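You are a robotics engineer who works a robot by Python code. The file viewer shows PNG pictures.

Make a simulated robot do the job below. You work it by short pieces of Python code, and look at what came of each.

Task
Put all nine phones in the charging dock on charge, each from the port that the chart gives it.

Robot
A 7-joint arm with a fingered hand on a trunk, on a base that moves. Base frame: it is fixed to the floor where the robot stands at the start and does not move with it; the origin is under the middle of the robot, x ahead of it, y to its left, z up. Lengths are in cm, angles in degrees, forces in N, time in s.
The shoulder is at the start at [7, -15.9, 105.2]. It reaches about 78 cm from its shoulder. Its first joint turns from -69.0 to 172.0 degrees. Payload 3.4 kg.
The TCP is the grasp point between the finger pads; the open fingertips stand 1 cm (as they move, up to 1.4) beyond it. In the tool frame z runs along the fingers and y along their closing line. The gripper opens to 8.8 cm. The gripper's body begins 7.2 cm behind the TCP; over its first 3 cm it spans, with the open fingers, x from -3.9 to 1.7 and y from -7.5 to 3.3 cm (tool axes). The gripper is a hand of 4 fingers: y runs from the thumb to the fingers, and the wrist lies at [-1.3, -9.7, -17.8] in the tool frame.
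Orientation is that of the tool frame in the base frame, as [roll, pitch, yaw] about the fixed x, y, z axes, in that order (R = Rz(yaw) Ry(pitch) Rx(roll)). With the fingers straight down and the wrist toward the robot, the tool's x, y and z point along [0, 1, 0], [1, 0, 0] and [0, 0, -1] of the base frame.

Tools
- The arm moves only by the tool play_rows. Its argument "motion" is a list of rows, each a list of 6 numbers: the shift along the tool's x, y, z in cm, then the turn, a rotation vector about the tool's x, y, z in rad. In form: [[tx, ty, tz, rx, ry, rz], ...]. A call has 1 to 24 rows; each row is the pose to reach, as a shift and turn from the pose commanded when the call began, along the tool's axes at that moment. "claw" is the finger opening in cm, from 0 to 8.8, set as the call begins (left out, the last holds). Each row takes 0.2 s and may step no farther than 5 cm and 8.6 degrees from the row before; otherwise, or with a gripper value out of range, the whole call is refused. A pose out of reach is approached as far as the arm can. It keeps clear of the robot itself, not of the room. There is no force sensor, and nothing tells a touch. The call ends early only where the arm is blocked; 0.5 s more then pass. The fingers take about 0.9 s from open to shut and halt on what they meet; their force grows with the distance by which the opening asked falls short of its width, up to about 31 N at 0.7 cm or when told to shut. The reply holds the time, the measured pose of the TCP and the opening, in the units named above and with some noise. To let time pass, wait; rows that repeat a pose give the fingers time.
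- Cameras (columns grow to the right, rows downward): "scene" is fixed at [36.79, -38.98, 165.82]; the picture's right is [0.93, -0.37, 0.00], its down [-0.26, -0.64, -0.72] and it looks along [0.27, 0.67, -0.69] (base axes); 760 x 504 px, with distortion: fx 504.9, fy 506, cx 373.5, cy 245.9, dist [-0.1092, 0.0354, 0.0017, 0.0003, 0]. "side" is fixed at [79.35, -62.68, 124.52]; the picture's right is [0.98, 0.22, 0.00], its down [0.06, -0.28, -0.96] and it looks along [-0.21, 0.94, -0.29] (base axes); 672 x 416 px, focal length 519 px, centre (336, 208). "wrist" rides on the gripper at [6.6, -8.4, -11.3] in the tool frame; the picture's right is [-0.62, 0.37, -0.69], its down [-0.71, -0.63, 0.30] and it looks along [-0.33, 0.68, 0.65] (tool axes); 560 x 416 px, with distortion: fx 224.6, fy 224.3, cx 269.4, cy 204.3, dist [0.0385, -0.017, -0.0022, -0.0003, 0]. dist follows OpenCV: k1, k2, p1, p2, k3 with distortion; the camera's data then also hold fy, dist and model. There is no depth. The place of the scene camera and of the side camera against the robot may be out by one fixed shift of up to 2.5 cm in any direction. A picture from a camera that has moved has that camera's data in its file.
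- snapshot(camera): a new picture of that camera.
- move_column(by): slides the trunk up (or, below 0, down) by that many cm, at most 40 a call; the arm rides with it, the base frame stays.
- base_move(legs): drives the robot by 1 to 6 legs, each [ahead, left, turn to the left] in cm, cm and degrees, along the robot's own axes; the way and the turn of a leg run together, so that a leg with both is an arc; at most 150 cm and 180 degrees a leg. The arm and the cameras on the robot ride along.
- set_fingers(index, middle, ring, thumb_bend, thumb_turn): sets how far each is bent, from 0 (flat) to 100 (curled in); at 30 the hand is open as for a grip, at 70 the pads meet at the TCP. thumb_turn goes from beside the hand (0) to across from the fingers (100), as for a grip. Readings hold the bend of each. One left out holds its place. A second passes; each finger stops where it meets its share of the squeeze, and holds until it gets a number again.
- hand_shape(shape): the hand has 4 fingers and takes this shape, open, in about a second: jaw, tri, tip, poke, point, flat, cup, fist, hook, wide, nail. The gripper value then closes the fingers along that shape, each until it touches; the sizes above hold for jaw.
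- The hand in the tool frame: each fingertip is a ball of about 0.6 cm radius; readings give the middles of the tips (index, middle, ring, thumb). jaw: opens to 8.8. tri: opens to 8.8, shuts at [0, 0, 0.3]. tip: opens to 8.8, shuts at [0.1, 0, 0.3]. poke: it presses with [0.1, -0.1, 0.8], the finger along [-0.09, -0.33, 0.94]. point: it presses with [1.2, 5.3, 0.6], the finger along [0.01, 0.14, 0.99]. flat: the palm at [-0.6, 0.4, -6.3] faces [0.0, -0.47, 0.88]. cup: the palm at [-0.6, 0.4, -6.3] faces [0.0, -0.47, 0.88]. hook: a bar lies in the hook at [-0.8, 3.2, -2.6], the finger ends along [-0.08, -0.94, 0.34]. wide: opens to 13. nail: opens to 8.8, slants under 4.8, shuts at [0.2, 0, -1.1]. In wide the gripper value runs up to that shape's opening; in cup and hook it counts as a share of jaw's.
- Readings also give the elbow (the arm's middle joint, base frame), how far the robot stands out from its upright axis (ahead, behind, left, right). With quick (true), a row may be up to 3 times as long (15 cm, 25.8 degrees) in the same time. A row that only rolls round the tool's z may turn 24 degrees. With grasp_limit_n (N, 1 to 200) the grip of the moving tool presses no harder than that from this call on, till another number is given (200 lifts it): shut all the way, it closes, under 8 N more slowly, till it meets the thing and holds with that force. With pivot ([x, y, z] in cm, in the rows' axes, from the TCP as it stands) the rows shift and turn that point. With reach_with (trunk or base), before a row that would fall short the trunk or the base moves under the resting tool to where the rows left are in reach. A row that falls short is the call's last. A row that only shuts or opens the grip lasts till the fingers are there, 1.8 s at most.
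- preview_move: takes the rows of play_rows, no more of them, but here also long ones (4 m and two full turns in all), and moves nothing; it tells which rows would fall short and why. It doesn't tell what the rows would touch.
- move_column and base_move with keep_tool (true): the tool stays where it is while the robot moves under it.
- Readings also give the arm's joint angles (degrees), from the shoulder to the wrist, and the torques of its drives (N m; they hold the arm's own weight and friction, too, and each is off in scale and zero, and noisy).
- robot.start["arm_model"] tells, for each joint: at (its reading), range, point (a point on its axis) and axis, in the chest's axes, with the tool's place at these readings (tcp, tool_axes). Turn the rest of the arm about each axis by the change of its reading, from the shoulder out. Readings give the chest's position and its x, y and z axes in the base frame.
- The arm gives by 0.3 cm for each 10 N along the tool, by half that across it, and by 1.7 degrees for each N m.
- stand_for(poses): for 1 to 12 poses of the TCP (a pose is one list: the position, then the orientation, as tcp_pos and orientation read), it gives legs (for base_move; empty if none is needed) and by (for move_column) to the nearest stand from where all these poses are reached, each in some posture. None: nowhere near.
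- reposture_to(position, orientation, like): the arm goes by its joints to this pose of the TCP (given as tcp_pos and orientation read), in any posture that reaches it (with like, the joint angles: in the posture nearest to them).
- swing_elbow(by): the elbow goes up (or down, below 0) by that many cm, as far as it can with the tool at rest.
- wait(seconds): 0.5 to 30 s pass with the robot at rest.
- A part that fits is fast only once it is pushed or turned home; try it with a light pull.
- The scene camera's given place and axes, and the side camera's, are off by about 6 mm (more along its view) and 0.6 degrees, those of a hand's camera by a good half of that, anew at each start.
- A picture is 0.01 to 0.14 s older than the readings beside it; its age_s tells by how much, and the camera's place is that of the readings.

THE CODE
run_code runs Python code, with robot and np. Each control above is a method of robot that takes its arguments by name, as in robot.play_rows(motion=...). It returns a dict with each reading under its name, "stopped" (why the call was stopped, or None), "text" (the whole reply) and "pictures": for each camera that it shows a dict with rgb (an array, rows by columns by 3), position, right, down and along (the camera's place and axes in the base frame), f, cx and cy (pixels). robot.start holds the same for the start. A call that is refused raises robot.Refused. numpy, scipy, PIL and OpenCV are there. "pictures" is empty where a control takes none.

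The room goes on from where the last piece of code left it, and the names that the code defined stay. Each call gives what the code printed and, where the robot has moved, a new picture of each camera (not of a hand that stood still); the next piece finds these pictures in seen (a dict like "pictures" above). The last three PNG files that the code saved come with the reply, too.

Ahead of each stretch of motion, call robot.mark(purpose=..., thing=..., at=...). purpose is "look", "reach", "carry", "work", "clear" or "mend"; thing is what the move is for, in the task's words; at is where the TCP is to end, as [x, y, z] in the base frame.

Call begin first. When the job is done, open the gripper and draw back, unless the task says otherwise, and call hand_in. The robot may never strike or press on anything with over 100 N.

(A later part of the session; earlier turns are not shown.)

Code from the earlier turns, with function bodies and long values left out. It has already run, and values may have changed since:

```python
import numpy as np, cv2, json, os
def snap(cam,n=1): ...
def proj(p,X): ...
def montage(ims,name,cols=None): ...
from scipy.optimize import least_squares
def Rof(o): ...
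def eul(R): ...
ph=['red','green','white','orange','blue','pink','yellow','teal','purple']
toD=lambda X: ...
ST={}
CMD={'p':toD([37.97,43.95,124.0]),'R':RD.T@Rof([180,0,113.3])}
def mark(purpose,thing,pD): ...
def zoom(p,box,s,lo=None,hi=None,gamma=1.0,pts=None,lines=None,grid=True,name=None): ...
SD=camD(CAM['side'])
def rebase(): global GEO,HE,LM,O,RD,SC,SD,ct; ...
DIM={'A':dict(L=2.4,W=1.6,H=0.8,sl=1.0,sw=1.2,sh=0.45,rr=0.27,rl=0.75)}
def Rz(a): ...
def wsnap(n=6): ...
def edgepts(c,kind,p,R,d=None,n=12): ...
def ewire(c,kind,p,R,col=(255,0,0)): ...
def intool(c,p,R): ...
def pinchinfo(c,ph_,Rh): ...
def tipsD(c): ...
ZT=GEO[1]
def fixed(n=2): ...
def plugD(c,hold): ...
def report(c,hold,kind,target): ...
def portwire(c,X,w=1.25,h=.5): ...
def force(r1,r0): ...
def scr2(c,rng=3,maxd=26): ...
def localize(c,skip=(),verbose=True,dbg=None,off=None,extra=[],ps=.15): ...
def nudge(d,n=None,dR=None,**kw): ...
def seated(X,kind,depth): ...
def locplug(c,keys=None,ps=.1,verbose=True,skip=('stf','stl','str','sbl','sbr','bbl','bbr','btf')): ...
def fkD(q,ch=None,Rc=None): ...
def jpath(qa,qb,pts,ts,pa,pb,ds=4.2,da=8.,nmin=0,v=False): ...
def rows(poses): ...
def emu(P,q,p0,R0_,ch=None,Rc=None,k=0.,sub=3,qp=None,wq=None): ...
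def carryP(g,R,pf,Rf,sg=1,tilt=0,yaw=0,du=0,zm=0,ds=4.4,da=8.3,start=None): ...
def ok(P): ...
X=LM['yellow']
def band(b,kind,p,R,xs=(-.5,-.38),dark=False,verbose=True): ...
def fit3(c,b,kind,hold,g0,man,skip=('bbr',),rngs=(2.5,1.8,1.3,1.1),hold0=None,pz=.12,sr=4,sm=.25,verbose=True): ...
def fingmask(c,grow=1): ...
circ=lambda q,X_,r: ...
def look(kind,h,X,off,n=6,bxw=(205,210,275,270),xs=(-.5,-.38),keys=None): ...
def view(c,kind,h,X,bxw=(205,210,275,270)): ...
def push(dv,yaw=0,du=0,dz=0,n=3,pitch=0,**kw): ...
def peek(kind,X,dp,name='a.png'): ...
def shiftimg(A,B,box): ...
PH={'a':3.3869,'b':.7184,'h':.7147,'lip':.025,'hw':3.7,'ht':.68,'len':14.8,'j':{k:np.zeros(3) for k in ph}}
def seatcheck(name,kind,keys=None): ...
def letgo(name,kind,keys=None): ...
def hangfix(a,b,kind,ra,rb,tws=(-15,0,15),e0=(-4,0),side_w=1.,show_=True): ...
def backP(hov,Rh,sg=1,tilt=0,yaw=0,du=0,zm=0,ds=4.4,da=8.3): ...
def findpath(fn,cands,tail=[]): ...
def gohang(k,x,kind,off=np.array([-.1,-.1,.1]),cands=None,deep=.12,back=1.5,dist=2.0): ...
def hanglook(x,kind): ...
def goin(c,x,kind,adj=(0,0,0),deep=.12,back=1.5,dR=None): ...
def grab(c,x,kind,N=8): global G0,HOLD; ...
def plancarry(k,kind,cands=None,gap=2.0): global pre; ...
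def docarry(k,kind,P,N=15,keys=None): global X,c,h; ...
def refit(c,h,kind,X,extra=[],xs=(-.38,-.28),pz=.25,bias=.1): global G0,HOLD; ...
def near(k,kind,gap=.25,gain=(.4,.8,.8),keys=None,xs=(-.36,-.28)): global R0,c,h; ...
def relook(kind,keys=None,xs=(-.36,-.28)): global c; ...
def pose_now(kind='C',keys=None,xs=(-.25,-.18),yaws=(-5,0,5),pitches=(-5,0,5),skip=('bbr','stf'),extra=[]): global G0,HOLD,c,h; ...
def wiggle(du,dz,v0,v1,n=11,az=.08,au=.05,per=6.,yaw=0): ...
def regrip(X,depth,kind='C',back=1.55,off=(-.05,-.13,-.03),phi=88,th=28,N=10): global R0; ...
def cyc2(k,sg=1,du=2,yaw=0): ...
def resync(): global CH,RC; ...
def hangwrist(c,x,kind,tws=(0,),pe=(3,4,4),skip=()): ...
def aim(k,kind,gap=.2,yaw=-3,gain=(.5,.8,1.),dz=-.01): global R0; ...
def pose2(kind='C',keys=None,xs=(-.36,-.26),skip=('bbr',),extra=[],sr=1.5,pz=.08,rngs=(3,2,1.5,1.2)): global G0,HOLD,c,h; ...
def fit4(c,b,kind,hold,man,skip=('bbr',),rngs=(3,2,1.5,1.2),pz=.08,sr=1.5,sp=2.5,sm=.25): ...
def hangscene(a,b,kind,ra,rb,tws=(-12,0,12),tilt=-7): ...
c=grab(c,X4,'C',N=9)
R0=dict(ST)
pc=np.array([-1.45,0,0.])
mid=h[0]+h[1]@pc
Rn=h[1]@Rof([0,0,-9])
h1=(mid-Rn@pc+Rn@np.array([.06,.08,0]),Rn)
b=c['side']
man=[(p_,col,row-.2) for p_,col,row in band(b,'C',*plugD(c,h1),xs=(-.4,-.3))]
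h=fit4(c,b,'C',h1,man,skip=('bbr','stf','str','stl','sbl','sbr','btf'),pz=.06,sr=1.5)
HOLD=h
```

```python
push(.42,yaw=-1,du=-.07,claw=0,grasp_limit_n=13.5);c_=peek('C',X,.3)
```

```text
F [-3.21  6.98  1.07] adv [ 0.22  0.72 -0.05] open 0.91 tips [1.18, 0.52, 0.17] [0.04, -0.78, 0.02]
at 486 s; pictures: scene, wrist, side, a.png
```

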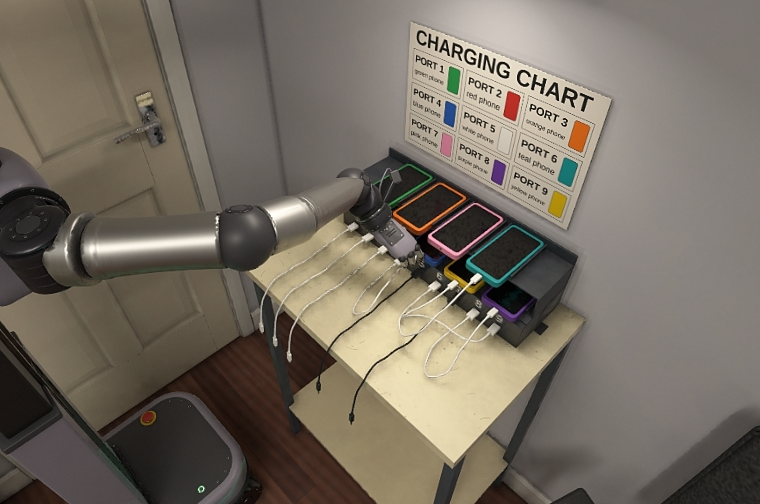

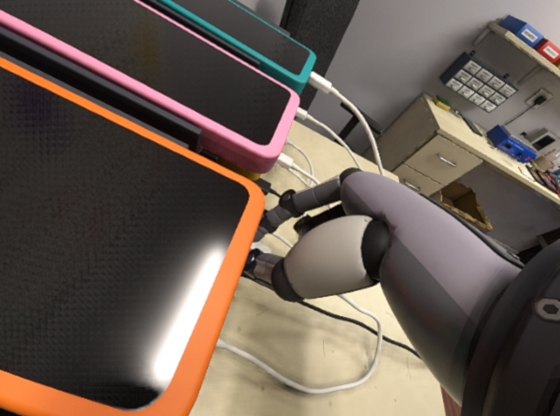

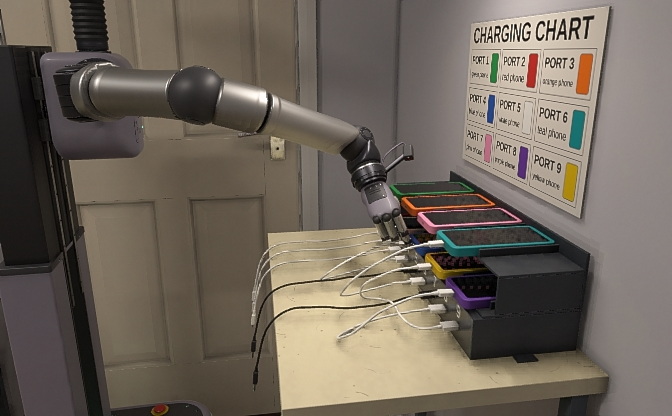

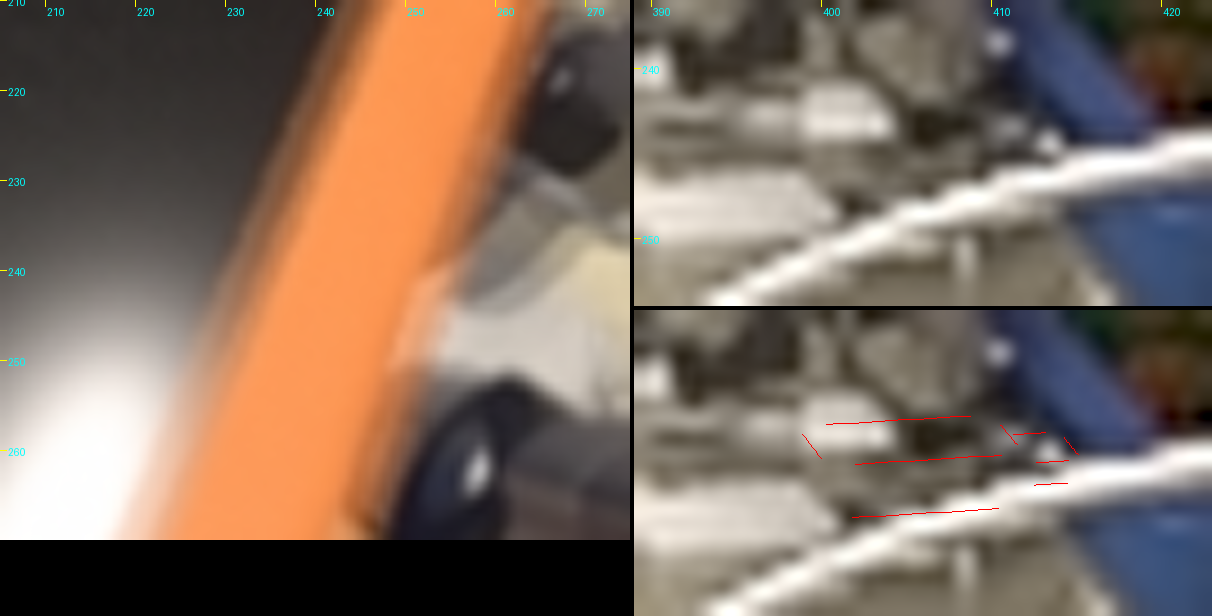

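```python
c_=wsnap(6);print(c_['st']['fingertips'],c_['st']['opening'],c_['st']['bend'],c_['st']['t'],force(c_['st'],R0),toD(c_['st']['tcp_pos']),CMD['p'])
a,b=fixed(10);uv=proj(b,X)[0]
i1=zoom(c_,(225,190,315,290),7,gamma=.9);i2=zoom(b,(uv[0]-34,uv[1]-22,uv[0]+10,uv[1]+10),14,gamma=.75,lines=ewire(b,'C',*seated(X,'C',.2)))
uv=proj(a,X)[0];i3=zoom(a,(uv[0]-28,uv[1]-18,uv[0]+12,uv[1]+20),15,gamma=.75,lines=ewire(a,'C',*seated(X,'C',.2)))
montage([i1,i2,i3],'a.png',2)
```

```text
[[1.18, 0.52, 0.17], [-0.72, -0.16, -4.94], [-2.22, -0.27, -5.58], [0.04, -0.78, 0.02]] 0.91 [69.0, 100.0, 100.0, 67.0, 100.0] 485.4 [-3.21  6.98  1.07] [ 0.02 -1.58 92.44] [-0.34 -1.37 92.59]
at 486 s; pictures: a.png
```

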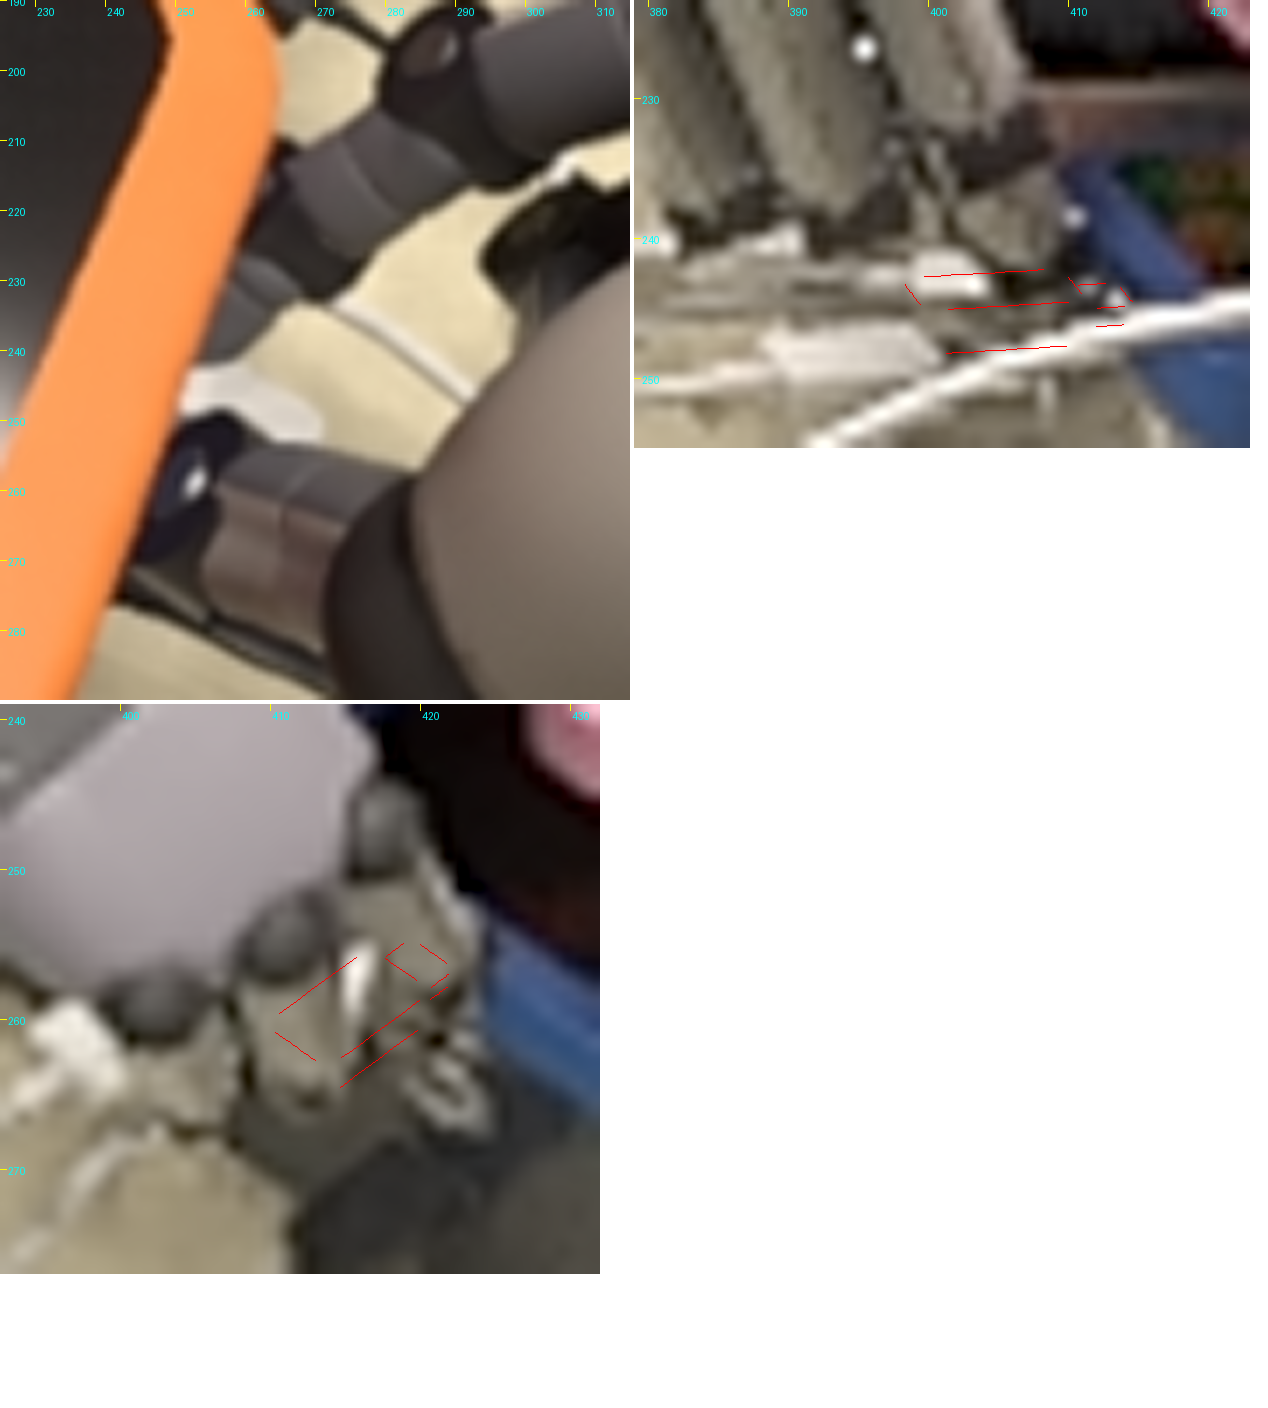

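```python
r=robot.snapshot(camera='wrist'); print(r['text'][:1500])
```

```text
taken
at 486 s; pictures: none, as the robot has not moved
```

```python
mark('mend','USB-C plug of the port 4 cable, skewed in the pinch',CMD['p']+[0,-.5,0])
push(-.5,du=.07,yaw=0,n=3,claw=0,grasp_limit_n=6.5)
c_=wsnap(6);a,b=fixed(10);uv=proj(b,X)[0]
i1=zoom(c_,(215,200,295,280),8,gamma=.9);i2=zoom(b,(uv[0]-30,uv[1]-14,uv[0]+10,uv[1]+10),15,gamma=.75,lines=ewire(b,'C',*seated(X,'C',.2)))
montage([i1,i2],'a.png',2)
```

```text
F [ 0.8  -2.    0.22] adv [-0.11  0.66 -0.15] open 0.98 tips [0.15, 0.77, 0.38] [0.28, -0.98, 0.14]
at 487 s; pictures: scene, wrist, side, a.png
```

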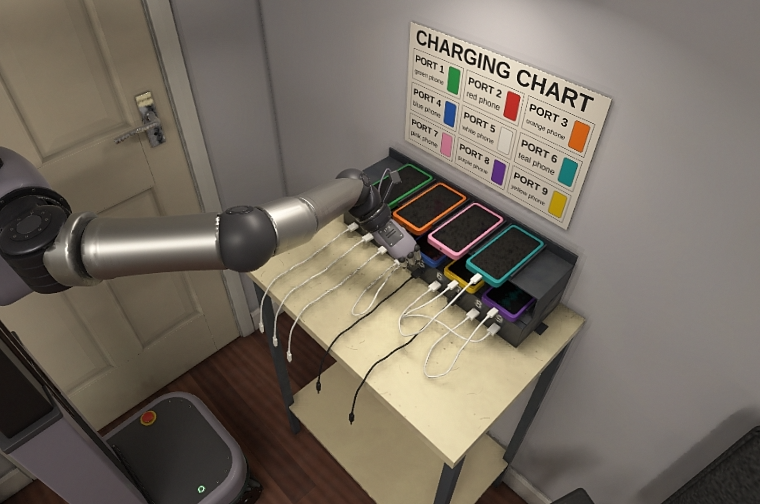

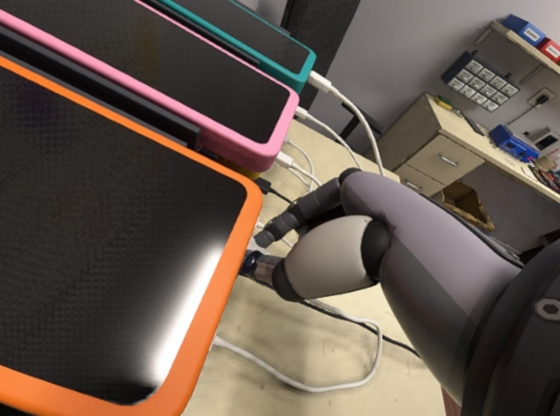

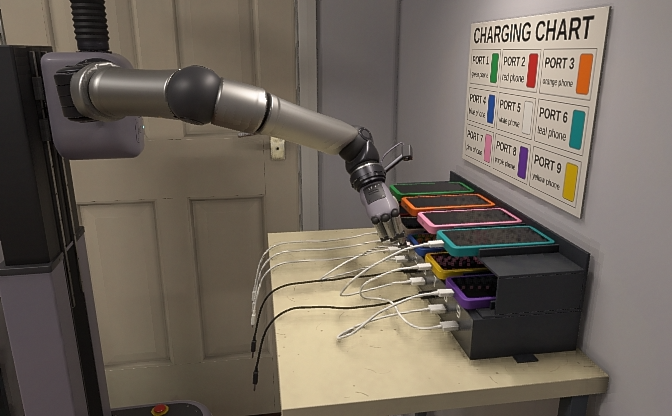

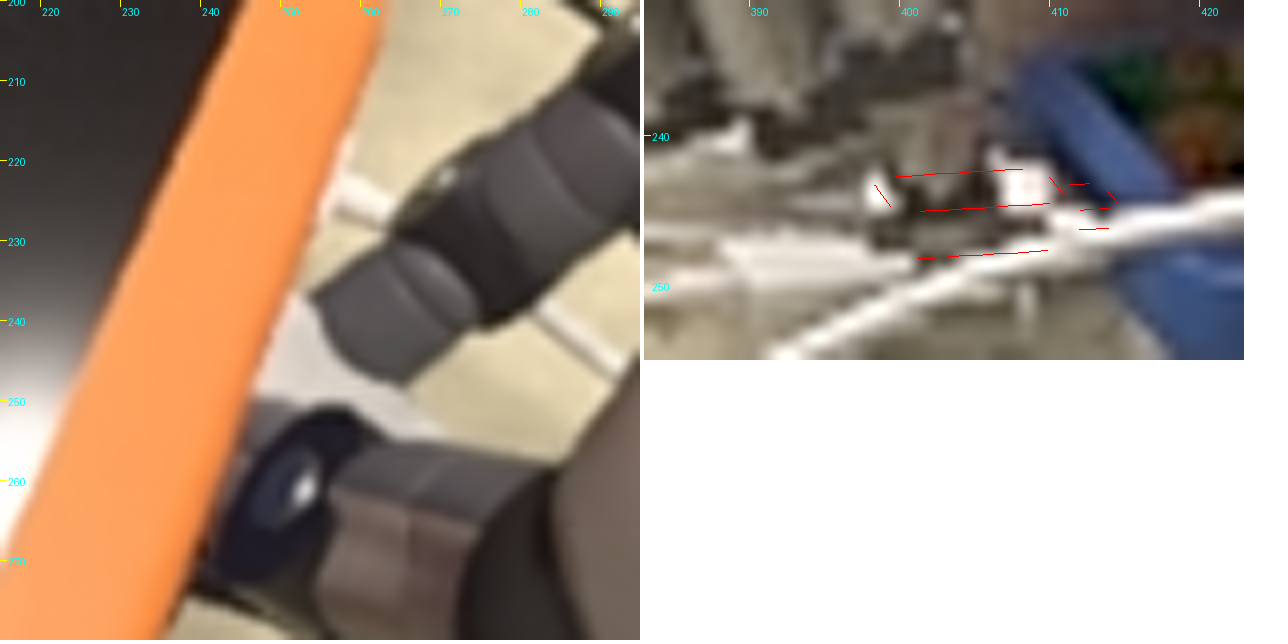

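```python
c=localize(wsnap(8),off=c['off']+[0,.2,0]);c=locplug(c,keys=[3,6]);print(tipsD(c)+[0,0,ZT],eul(Rz(-90)@c['tcp'][1]@HOLD[1]))
def yawed(X,kind,dp,yaw,pitch=0):
    R=Rz(90)@Rof([0,pitch,yaw]);return X+[0,dp*.5,0]-R[:,0]*(DIM[kind]['sl']-dp*.5),R
T_=[zoom(c,(235,225,280,270),13,lo=100,hi=255)]
for yw in(0,-6,-12): T_.append(zoom(c,(235,225,280,270),13,lines=ewire(c,'C',*yawed(X,'C',.15,yw)),grid=False))
montage(T_,'a.png',2)
```

```text
loc +- [0.01 0.01 0.01] pts 0/2 edges 44/44 | tcp [-0.28 -1.8  92.3 ] off [-0.02  0.07 -0.29] [-0.01 -0.09  0.16]
with plugs 2 shift [-0.    0.01  0.  ] +- [0.01 0.02 0.01] off [-0.02  0.06 -0.28]
[[ 0.51 -1.65 92.  ]
 [-1.2  -1.35 92.32]] [-1.21 -4.73 -4.4 ]
at 487 s; pictures: a.png
```

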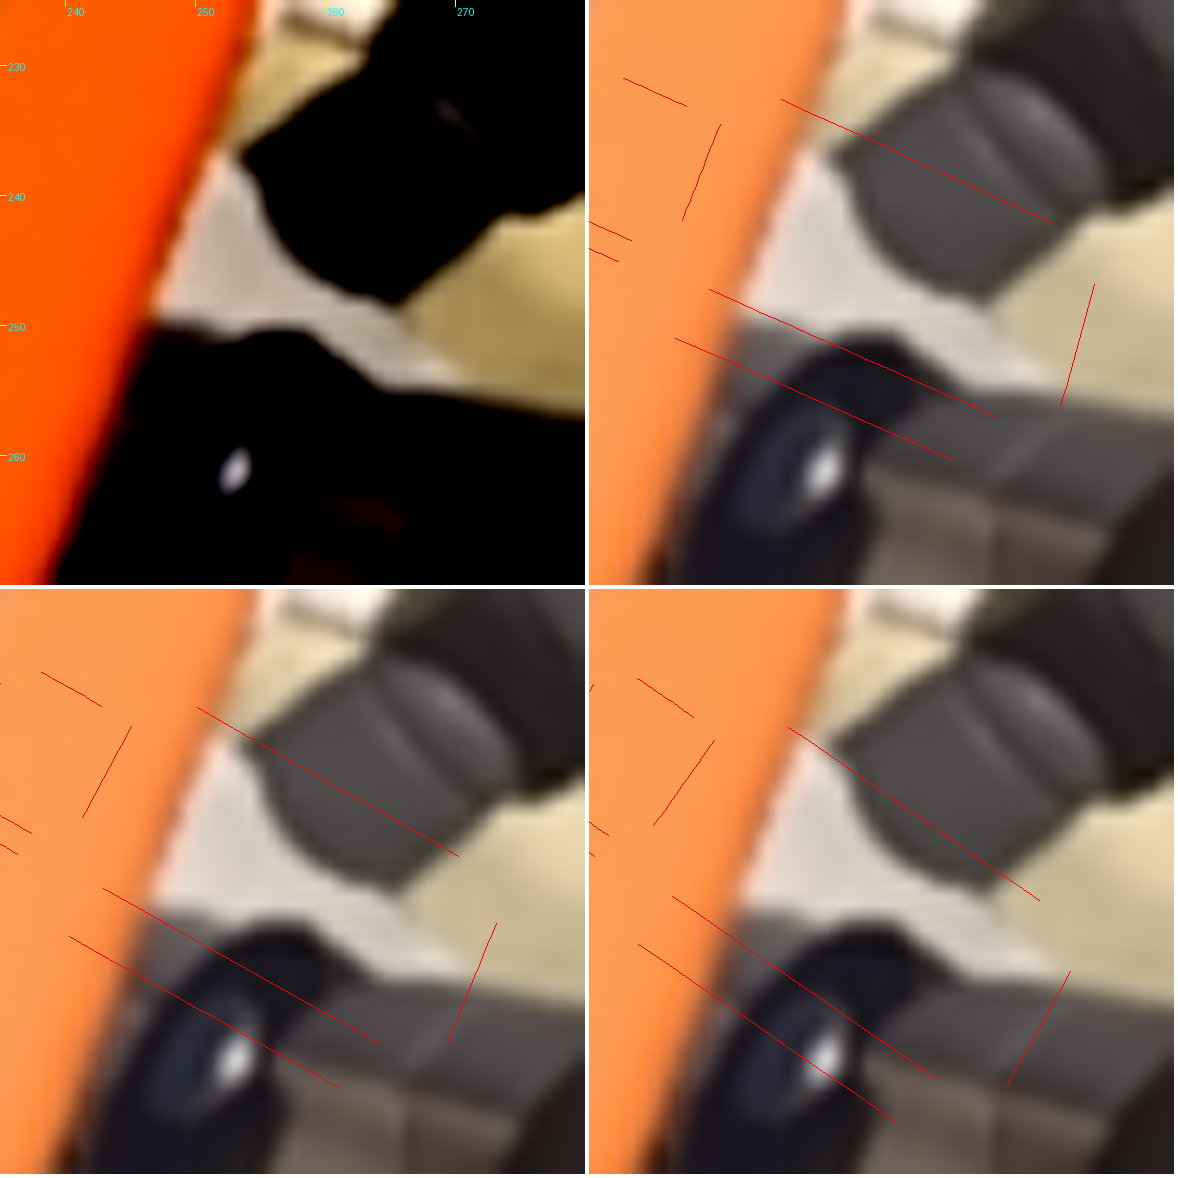

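```python
b=dict(SD);s=snap('side',14);b['avg']=s['avg'];b['rgb']=s['rgb'];b.pop('_f32',None)
uv=proj(b,X)[0];bx=(uv[0]-22,uv[1]-9,uv[0]+6,uv[1]+8)
i1=zoom(b,bx,26,gamma=.9)
i2=zoom(c,(243,228,279,262),17,lo=130,hi=240)
montage([i1,i2],'a.png',2)
```

```text
(p, box, s, lo=None, hi=None, gamma=1.0, pts=None, lines=None, grid=True, name=None)
at 487 s; pictures: a.png
```

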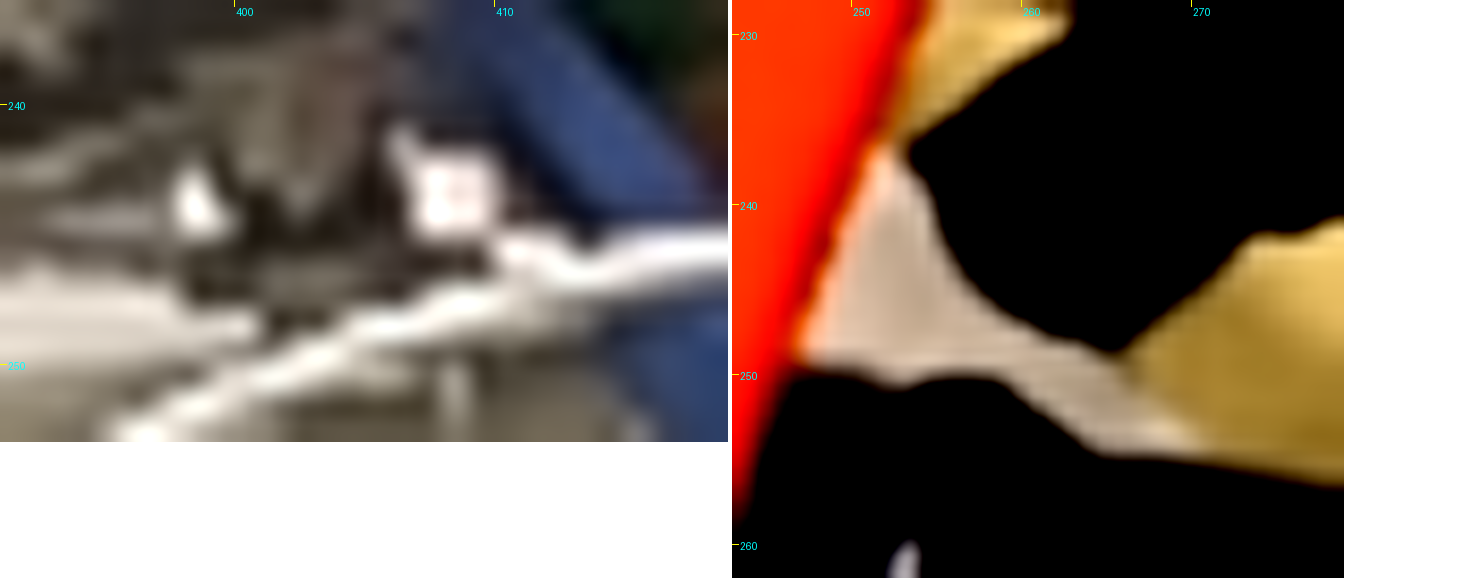

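```python
def manfit(c,b,kind,wl,sp,x0,prior=(.3,.3,.3,10,10,15),tipw=.12):
    d=DIM[kind];tp=tipsD(c)+[0,0,ZT]
    def un(x):
        R=Rz(90)@Rof(x[3:]);return X+x[:3]-R[:,0]*d['sl'],R
    def f(x):
        p,R=un(x);r=list((x-x0)/prior)
        for nm,pt in wl:
            Q=proj(c,edgepts(c,kind,p,R)[nm]);t=Q[-1]-Q[0];t/=np.linalg.norm(t);r.append(((pt[0]-Q[0,0])*t[1]-(pt[1]-Q[0,1])*t[0])/.4)
        for P_,pt,sg in sp: r+=list((proj(b,p+R@np.array(P_))[0]-pt)/sg)
        r.append(((tp.mean(0)-p)@R)[1]/tipw);return np.array(r)
    s=least_squares(f,np.array(x0,float),loss='soft_l1');p,R=un(s.x);print('tip,rpy',s.x,'+-',np.sqrt(np.diag(np.linalg.inv(s.jac.T@s.jac))),'res',s.fun[6:],'tips',(tp-p)@R);return p,R
p,R=manfit(c,b,'C',[('btr',(252.4,236)),('btr',(266,249.7)),('btr',(270.8,254.3))],[((0,.56,.3),(409.7,241.8),.4),((0,-.56,.3),(410.1,245.0),.4),((-2.13,.56,.3),(398,242.3),.6),((-2.13,-.56,.3),(398.2,245.0),.4)],np.array([0,.15,0,0,-3,-12]))
montage([zoom(b,bx,26,gamma=.9,lines=ewire(b,'C',p,R)+[portwire(b,X,.97,.35)]),zoom(c,(233,225,279,265),14,lines=ewire(c,'C',p,R))],'a.png',2)
```

```text
tip,rpy [  0.22   0.11   0.09   6.52  -5.87 -19.61] +- [0.06 0.05 0.07 4.64 1.97 1.68] res [-0.45  0.26  0.09  1.46  0.16 -0.31 -0.64  0.32 -0.02 -1.13  0.4   0.  ] tips [[-0.91 -0.87 -0.03]
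 [-1.17  0.87  0.13]]
at 487 s; pictures: a.png
```

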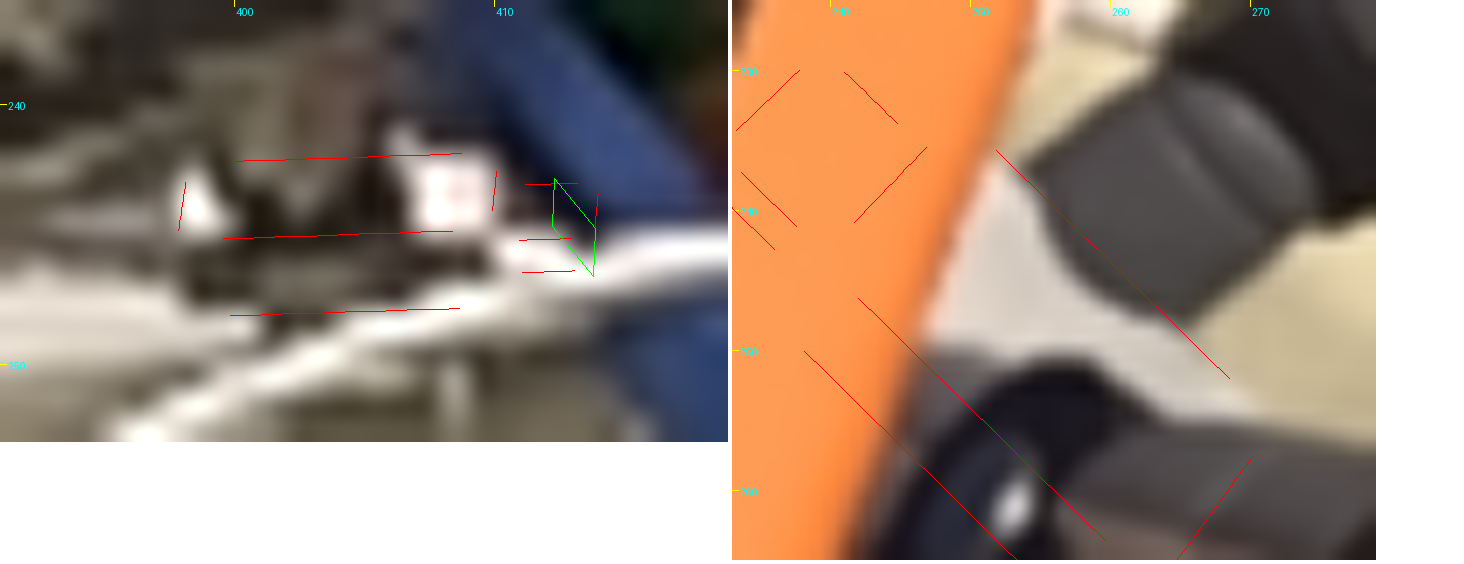

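```python
h=intool(c,p,R);HOLD=h;G0=pinchinfo(c,*h)
mark('mend','USB-C plug of the port 4 cable, lined up anew',CMD['p']+[0,-.75,0])
push(-.75,du=.2,yaw=8,dz=.05,n=4,claw=0,grasp_limit_n=8)
c=localize(wsnap(8),off=c['off']);c=locplug(c,keys=[3,6])
b=dict(SD);s=snap('side',10);b['avg']=s['avg'];b['rgb']=s['rgb'];b.pop('_f32',None);c['side']=b
report(c,h,'C',X);view(c,'C',h,X)
```

```text
F [ 0.61  0.32 -1.16] adv [ 0.2 -0.1  0. ] open 0.97 tips [0.15, 0.77, 0.38] [0.17, -0.94, 0.22]
loc +- [0.01 0.01 0.02] pts 1/1 edges 43/43 | tcp [-0.01 -2.53 92.4 ] off [ 0.03  0.08 -0.24] [-0.01 -0.24  0.02]
with plugs 7 shift [-0.  0. -0.] +- [0.01 0.01 0.01] off [ 0.03  0.08 -0.25]
tip-target [ 0.23 -0.55  0.18] roll,pitch(down+),yaw [  6.42  -6.   -11.75]
at 489 s; pictures: scene, wrist, side, a.png
```

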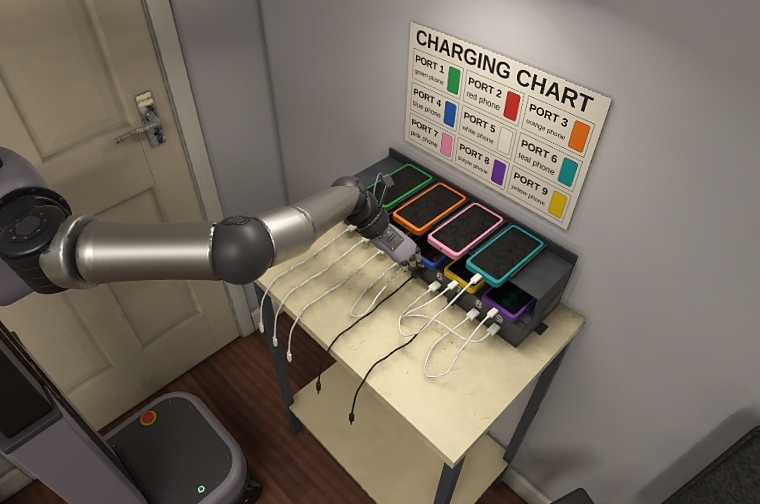

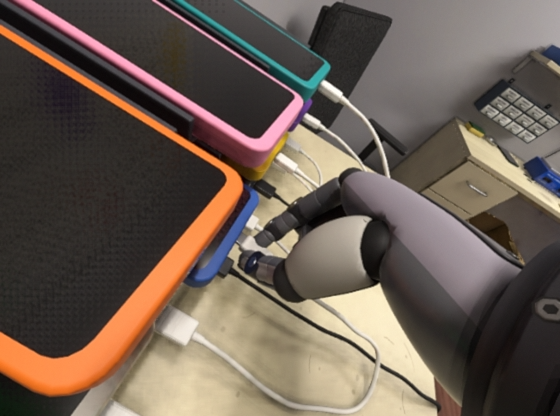

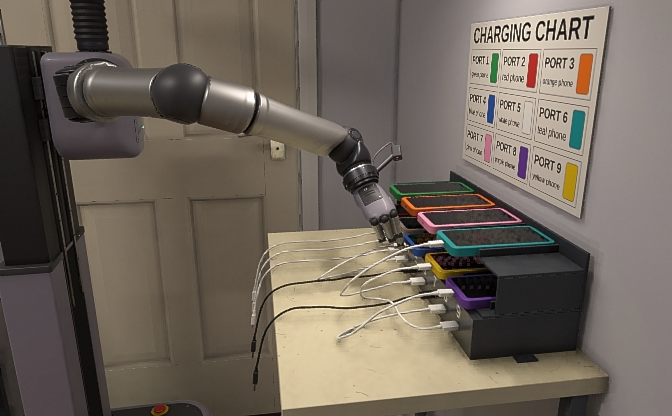

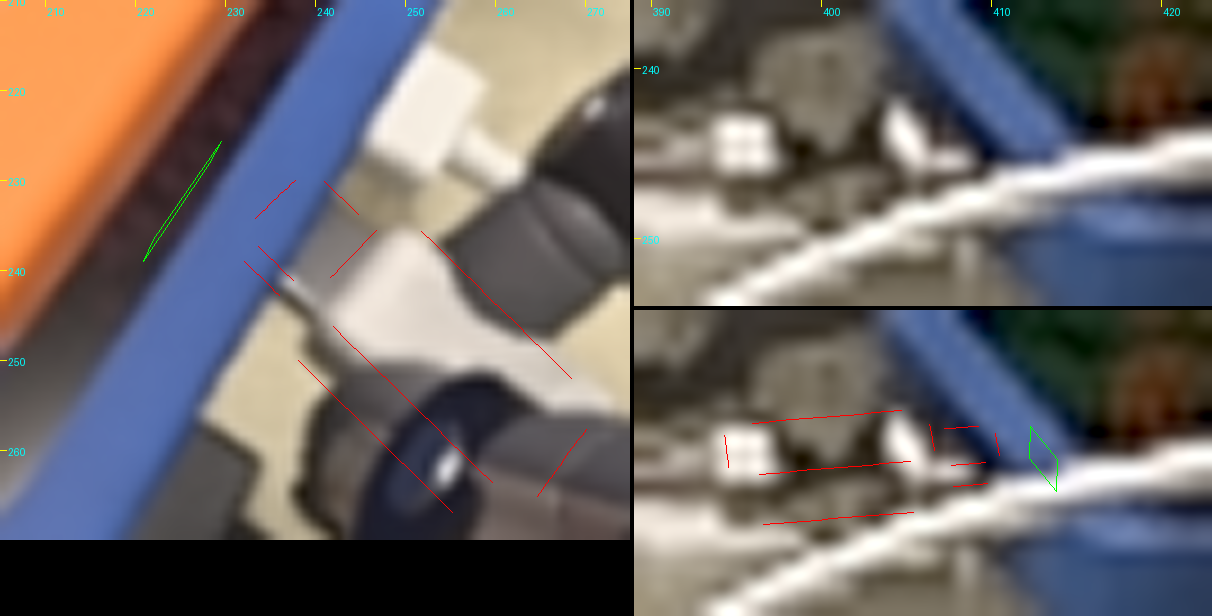

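```python
man=[(p_,col,row-.2) for p_,col,row in band(b,'C',*plugD(c,h),xs=(-.25,-1.85))]
best=[]
for yw in (0,5,9):
    mid=h[0]+h[1]@np.array([-1.05,0,0]);Rn=h[1]@Rof([-3,0,yw]);h1=(mid-Rn@np.array([-1.0,0,0]),Rn)
    h2=fit4(c,b,'C',h1,man,skip=('bbr','stf','sbr'),pz=.12,sr=4,sp=4);report(c,h2,'C',X);best.append(h2)
h2=best[1];print(pinchinfo(c,*h2));view(c,'C',h2,X+[0,-.73,0],bxw=(215,215,285,275))
```

```text
band x -0.25 col 405.1 centre off 0.75 width 2.60 hi 205
band x -1.85 col 395.9 centre off 0.40 width 3.10 hi 213
d [-0.09 -0.09 -0.03 -0.59  1.33 -0.75] side [-0.07  0.04] [('btl', 0.1), ('bbl', -0.1), ('stl', 0.1), ('sbl', -0.4), ('btr', 0.1), ('str', 1.0), ('btf', -0.2), ('btf', 0.3)]
tip-target [ 0.31 -0.7   0.08] roll,pitch(down+),yaw [  2.9   -4.63 -12.43]
d [-0.08 -0.04 -0.04 -3.6   2.12 -3.47] side [-0.1   0.09] [('btl', 0.0), ('bbl', -1.0), ('stl', 0.1), ('sbl', -0.0), ('btr', 0.1), ('str', -0.0), ('btf', -0.2), ('btf', 0.2)]
tip-target [ 0.22 -0.67  0.06] roll,pitch(down+),yaw [ -0.4   -4.34 -10.18]
d [-0.08 -0.01 -0.04 -3.59  2.27 -7.27] side [-0.11  0.12] [('btl', 0.0), ('bbl', -1.0), ('stl', 0.1), ('sbl', -0.0), ('btr', 0.1), ('str', -0.0), ('btf', -0.2), ('btf', 0.2)]
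tip-target [ 0.22 -0.67  0.06] roll,pitch(down+),yaw [ -0.46  -4.53 -10.  ]
[[-0.8  -0.8  -0.06]
 [-1.1   0.87  0.17]]
at 489 s; pictures: a.png
```

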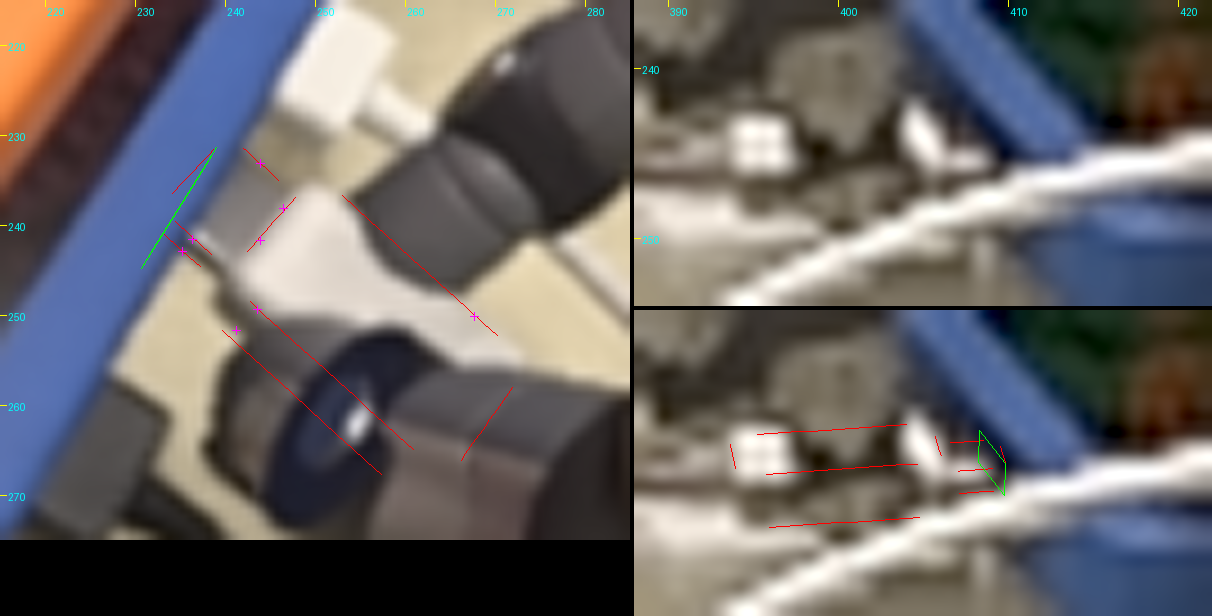

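```python
def phonefit(c,k,x0,rng=3):
    LM0=LM[k].copy();ph0=list(ph);x=np.array(x0,float)
    try:
        ph[:]=[k];LM[k]=LM0+[x[0],x[1],0];E=scr2(c,rng)
    finally: LM[k]=LM0;ph[:]=ph0
    Q=np.array([e[0] for e in E])-(LM0+[x[0],x[1],0]);U,N_,S_=[np.array([e[i] for e in E]) for i in(1,2,3)]
    f=lambda x:np.r_[((proj(c,Q@Rz(x[2]).T+LM0+[x[0],x[1],0])-U)*N_).sum(1)/S_,(x-x0)/[.5,.5,2]]
    s=least_squares(f,x,loss='soft_l1');print(k,'shift u,v,yaw',s.x,'+-',np.sqrt(np.diag(np.linalg.inv(s.jac.T@s.jac))),len(E),np.round(Q[:,:2],1).tolist());return s.x
try: xb=phonefit(c,'blue',[.1,-.73,0])
except Exception as e: print(e)
def phwire(c,k,x,z=None):
    hw,L,r=PH['hw'],PH['len'],1.0;an=np.linspace(0,np.pi/2,8)
    o=np.r_[[[-hw,L]],np.c_[-hw+r-r*np.cos(an),r-r*np.sin(an)],np.c_[hw-r+r*np.sin(an),r-r*np.cos(an)],[[hw,L]]]
    o=np.concatenate([np.linspace(a_,b_,8) for a_,b_ in zip(o[:-1],o[1:])])
    return [proj(c,np.c_[o,0*o[:,0]+z_]@Rz(x[2]).T+LM[k]+[x[0],x[1],0]) for z_ in (z or (PH['ht'],))]
zoom(c,(170,160,290,300),7,lines=phwire(c,'blue',[0,-.73,0]),name='a.png')
```

```text
operands could not be broadcast together with shapes (0,) (3,)
at 489 s; pictures: a.png
```

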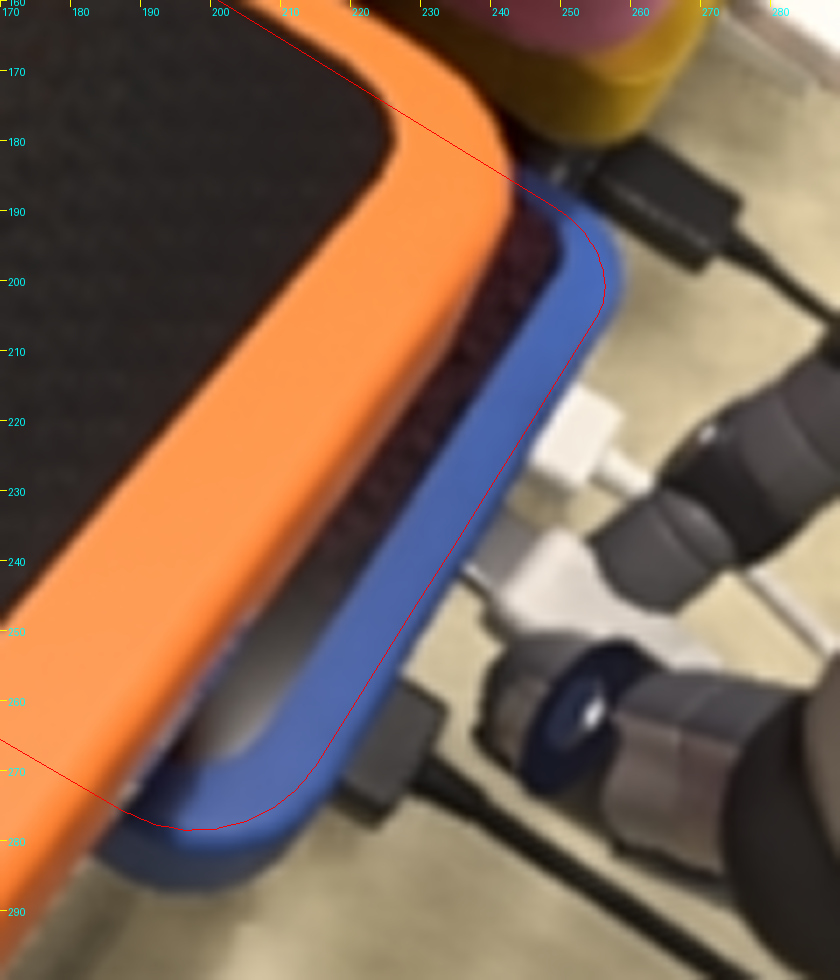

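```python
def scwire(c,k,x,r=.62):
    hw,L,b0=PH['a'],12,PH['b'];an=np.linspace(0,np.pi/2,8)
    o=np.r_[[[-hw,L]],np.c_[-hw+r-r*np.cos(an),b0+r-r*np.sin(an)],np.c_[hw-r+r*np.sin(an),b0+r-r*np.cos(an)],[[hw,L]]]
    o=np.concatenate([np.linspace(a_,b_,8) for a_,b_ in zip(o[:-1],o[1:])])
    return [proj(c,np.c_[o,0*o[:,0]+PH['h']]@Rz(x[2]).T+LM[k]+[x[0],x[1],0])]
L=scwire(c,'blue',[.1,-.85,0])+scwire(c,'orange',[0,0,0])+scwire(c,'pink',[0,0,0])
montage([zoom(c,(210,120,280,215),8,lines=L,gamma=.6),zoom(c,(175,220,245,300),8,lines=L,gamma=.7)],'a.png')
```

```text
at 489 s; pictures: a.png
```

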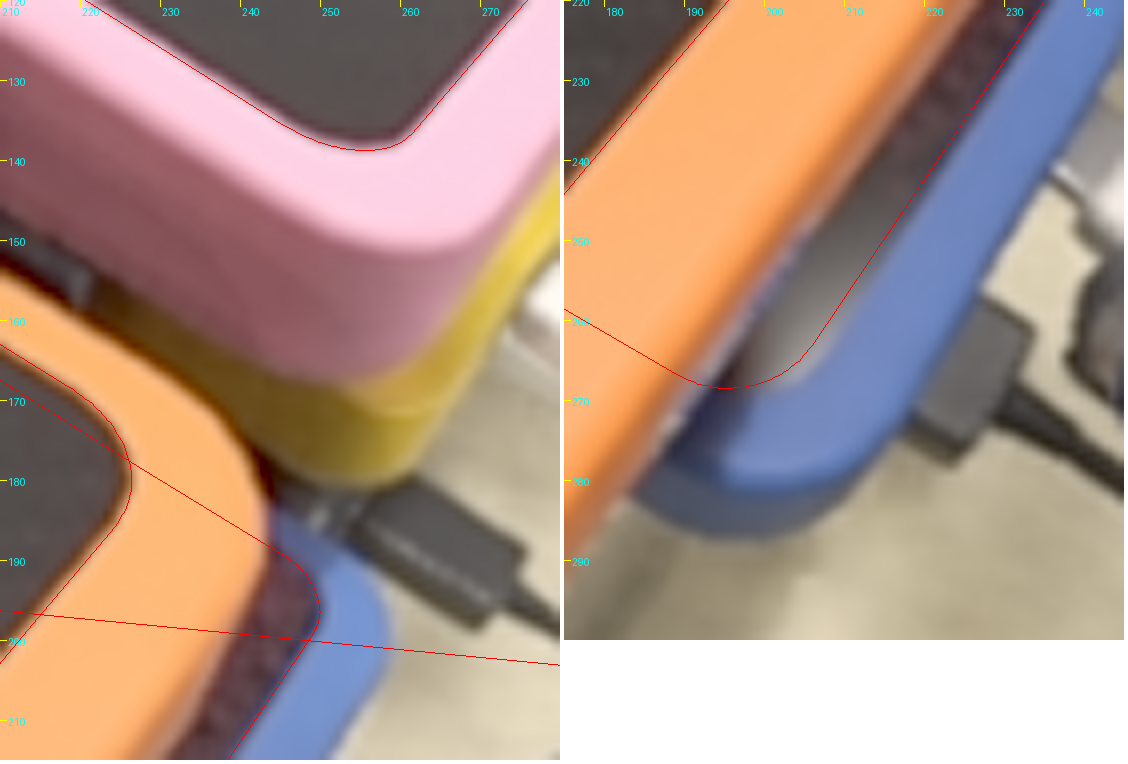

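```python
h=h2;HOLD=h;R0=dict(ST)
mark('work','USB-C plug into the blue phone',CMD['p']+[0,1.8,0])
push(1.35,yaw=2,du=-.03,n=5,claw=0,grasp_limit_n=10.5);c_=peek('C',X,.25)
```

```text
F [0.12 5.06 0.17] adv [0.01 1.14 0.06] open 0.87 tips [0.15, 0.77, 0.38] [-0.06, -0.88, 0.27]
at 490 s; pictures: scene, wrist, side, a.png
```

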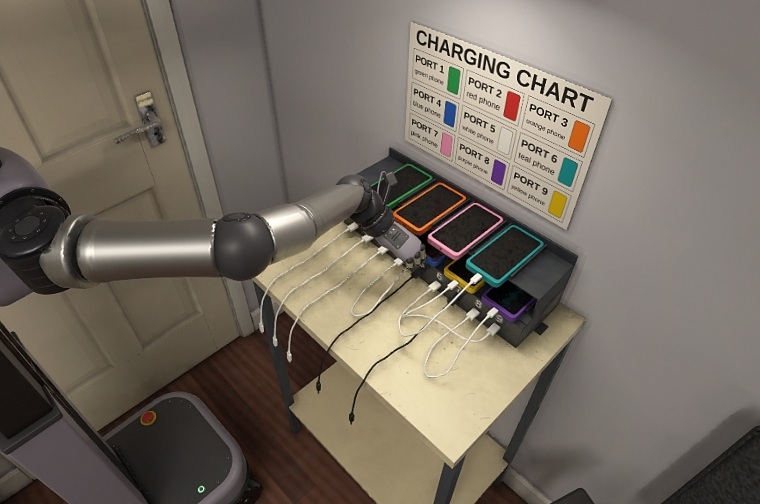

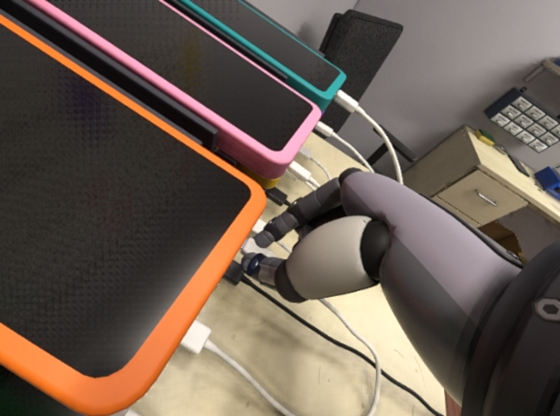

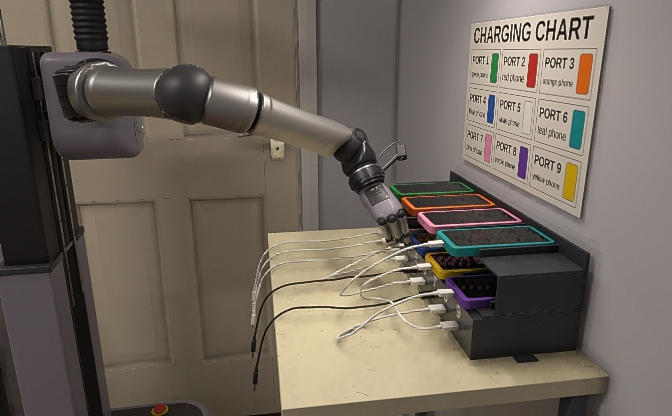

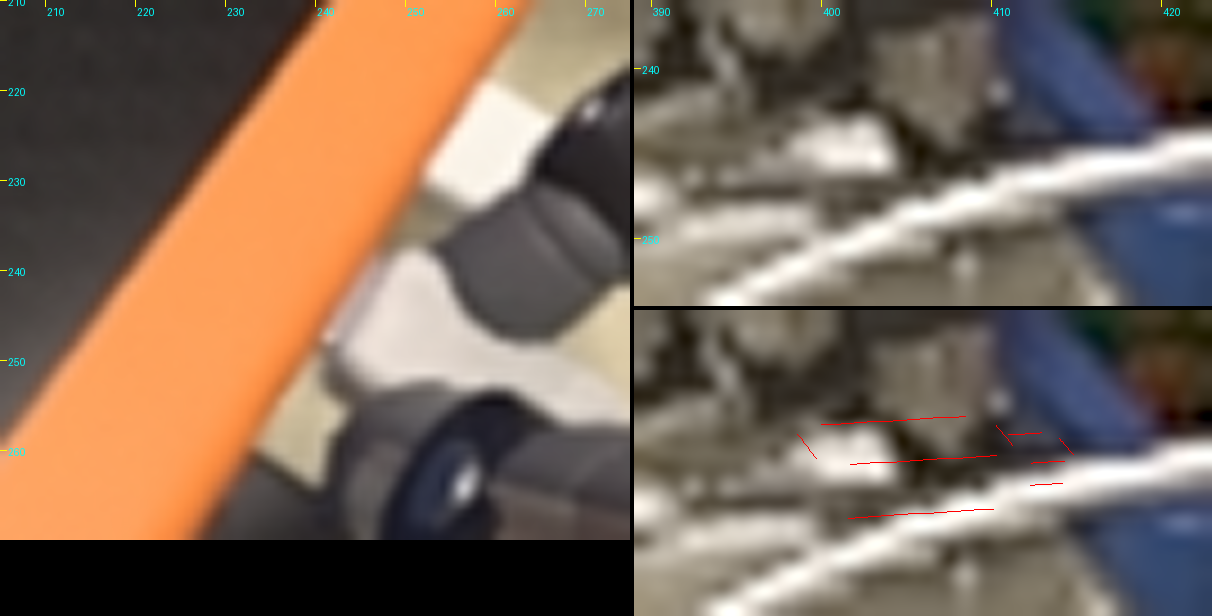

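```python
c=localize(wsnap(8),off=c['off']+[0,-.25,0]);c=locplug(c,keys=[3,6]);b=c_['side'];c['side']=b
mid=h[0]+h[1]@np.array([-1.0,0,0]);Rn=h[1]@Rof([0,0,7]);h1=(mid-Rn@np.array([-.88,0,0]),Rn)
man=[(p_,col,row-.2) for p_,col,row in band(b,'C',*plugD(c,h1),xs=(-1.8,-1.6))]
h2=fit4(c,b,'C',h1,man,skip=('bbr','stf','sbr','str','stl','sbl'),pz=.06,sr=2,sp=3);report(c,h2,'C',X);print(pinchinfo(c,*h2));view(c,'C',h2,X,bxw=(215,215,285,275))
```

```text
loc +- [0.01 0.01 0.02] pts 0/1 edges 45/45 | tcp [ 0.03 -1.38 92.38] off [ 0.09 -0.13 -0.26] [-0.14 -0.24 -0.04]
with plugs 3 shift [-0.  0.  0.] +- [0.01 0.01 0.01] off [ 0.09 -0.14 -0.26]
band x -1.8 col 401.4 centre off 0.25 width 2.80 hi 210
band x -1.6 col 402.5 centre off 0.20 width 3.10 hi 213
d [ 0.01  0.03 -0.03 -2.72  0.98 -4.21] side [-0.08  0.02] [('btl', 0.2), ('bbl', -0.1), ('btr', -0.1), ('btf', 1.1), ('btf', -1.0)]
tip-target [ 0.13  0.38 -0.03] roll,pitch(down+),yaw [-3.38 -3.25 -5.46]
[[-0.73 -0.8  -0.06]
 [-1.14  0.81  0.12]]
at 490 s; pictures: a.png
```

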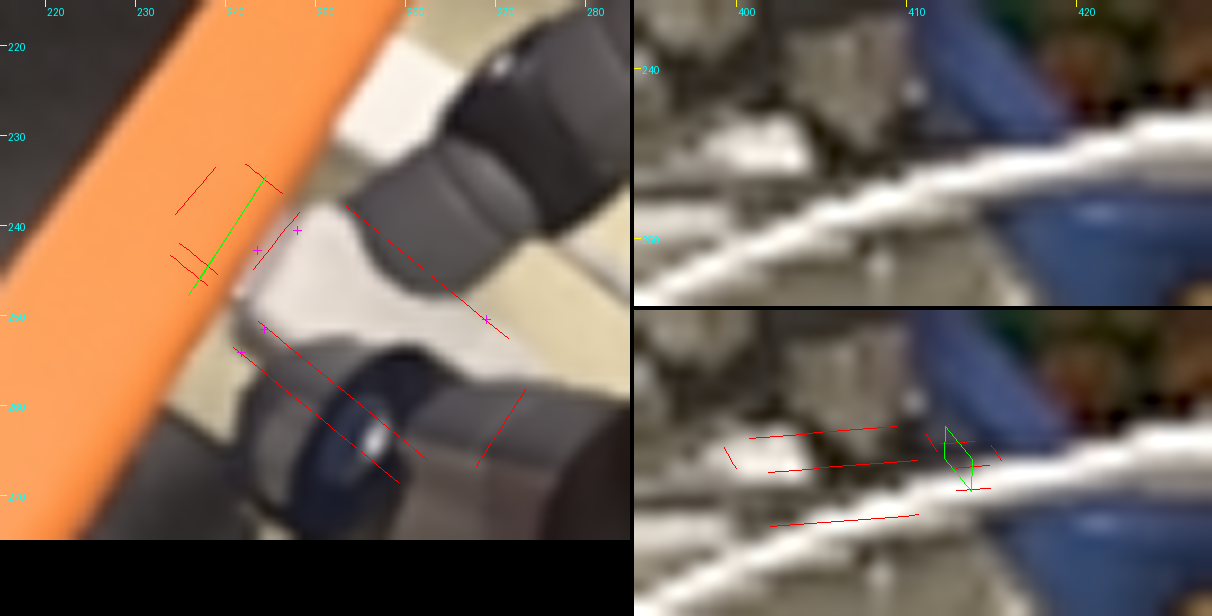

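```python
h=h2;HOLD=h
push(.5,yaw=0,du=-.12,n=3,claw=0,grasp_limit_n=15);c_=peek('C',X,.45)
```

```text
F [-3.27  6.63 -1.32] adv [0.25 1.44 0.13] open 0.62 tips [0.05, 0.94, 0.34] [-0.39, -0.61, 0.14]
at 491 s; pictures: scene, wrist, side, a.png
```

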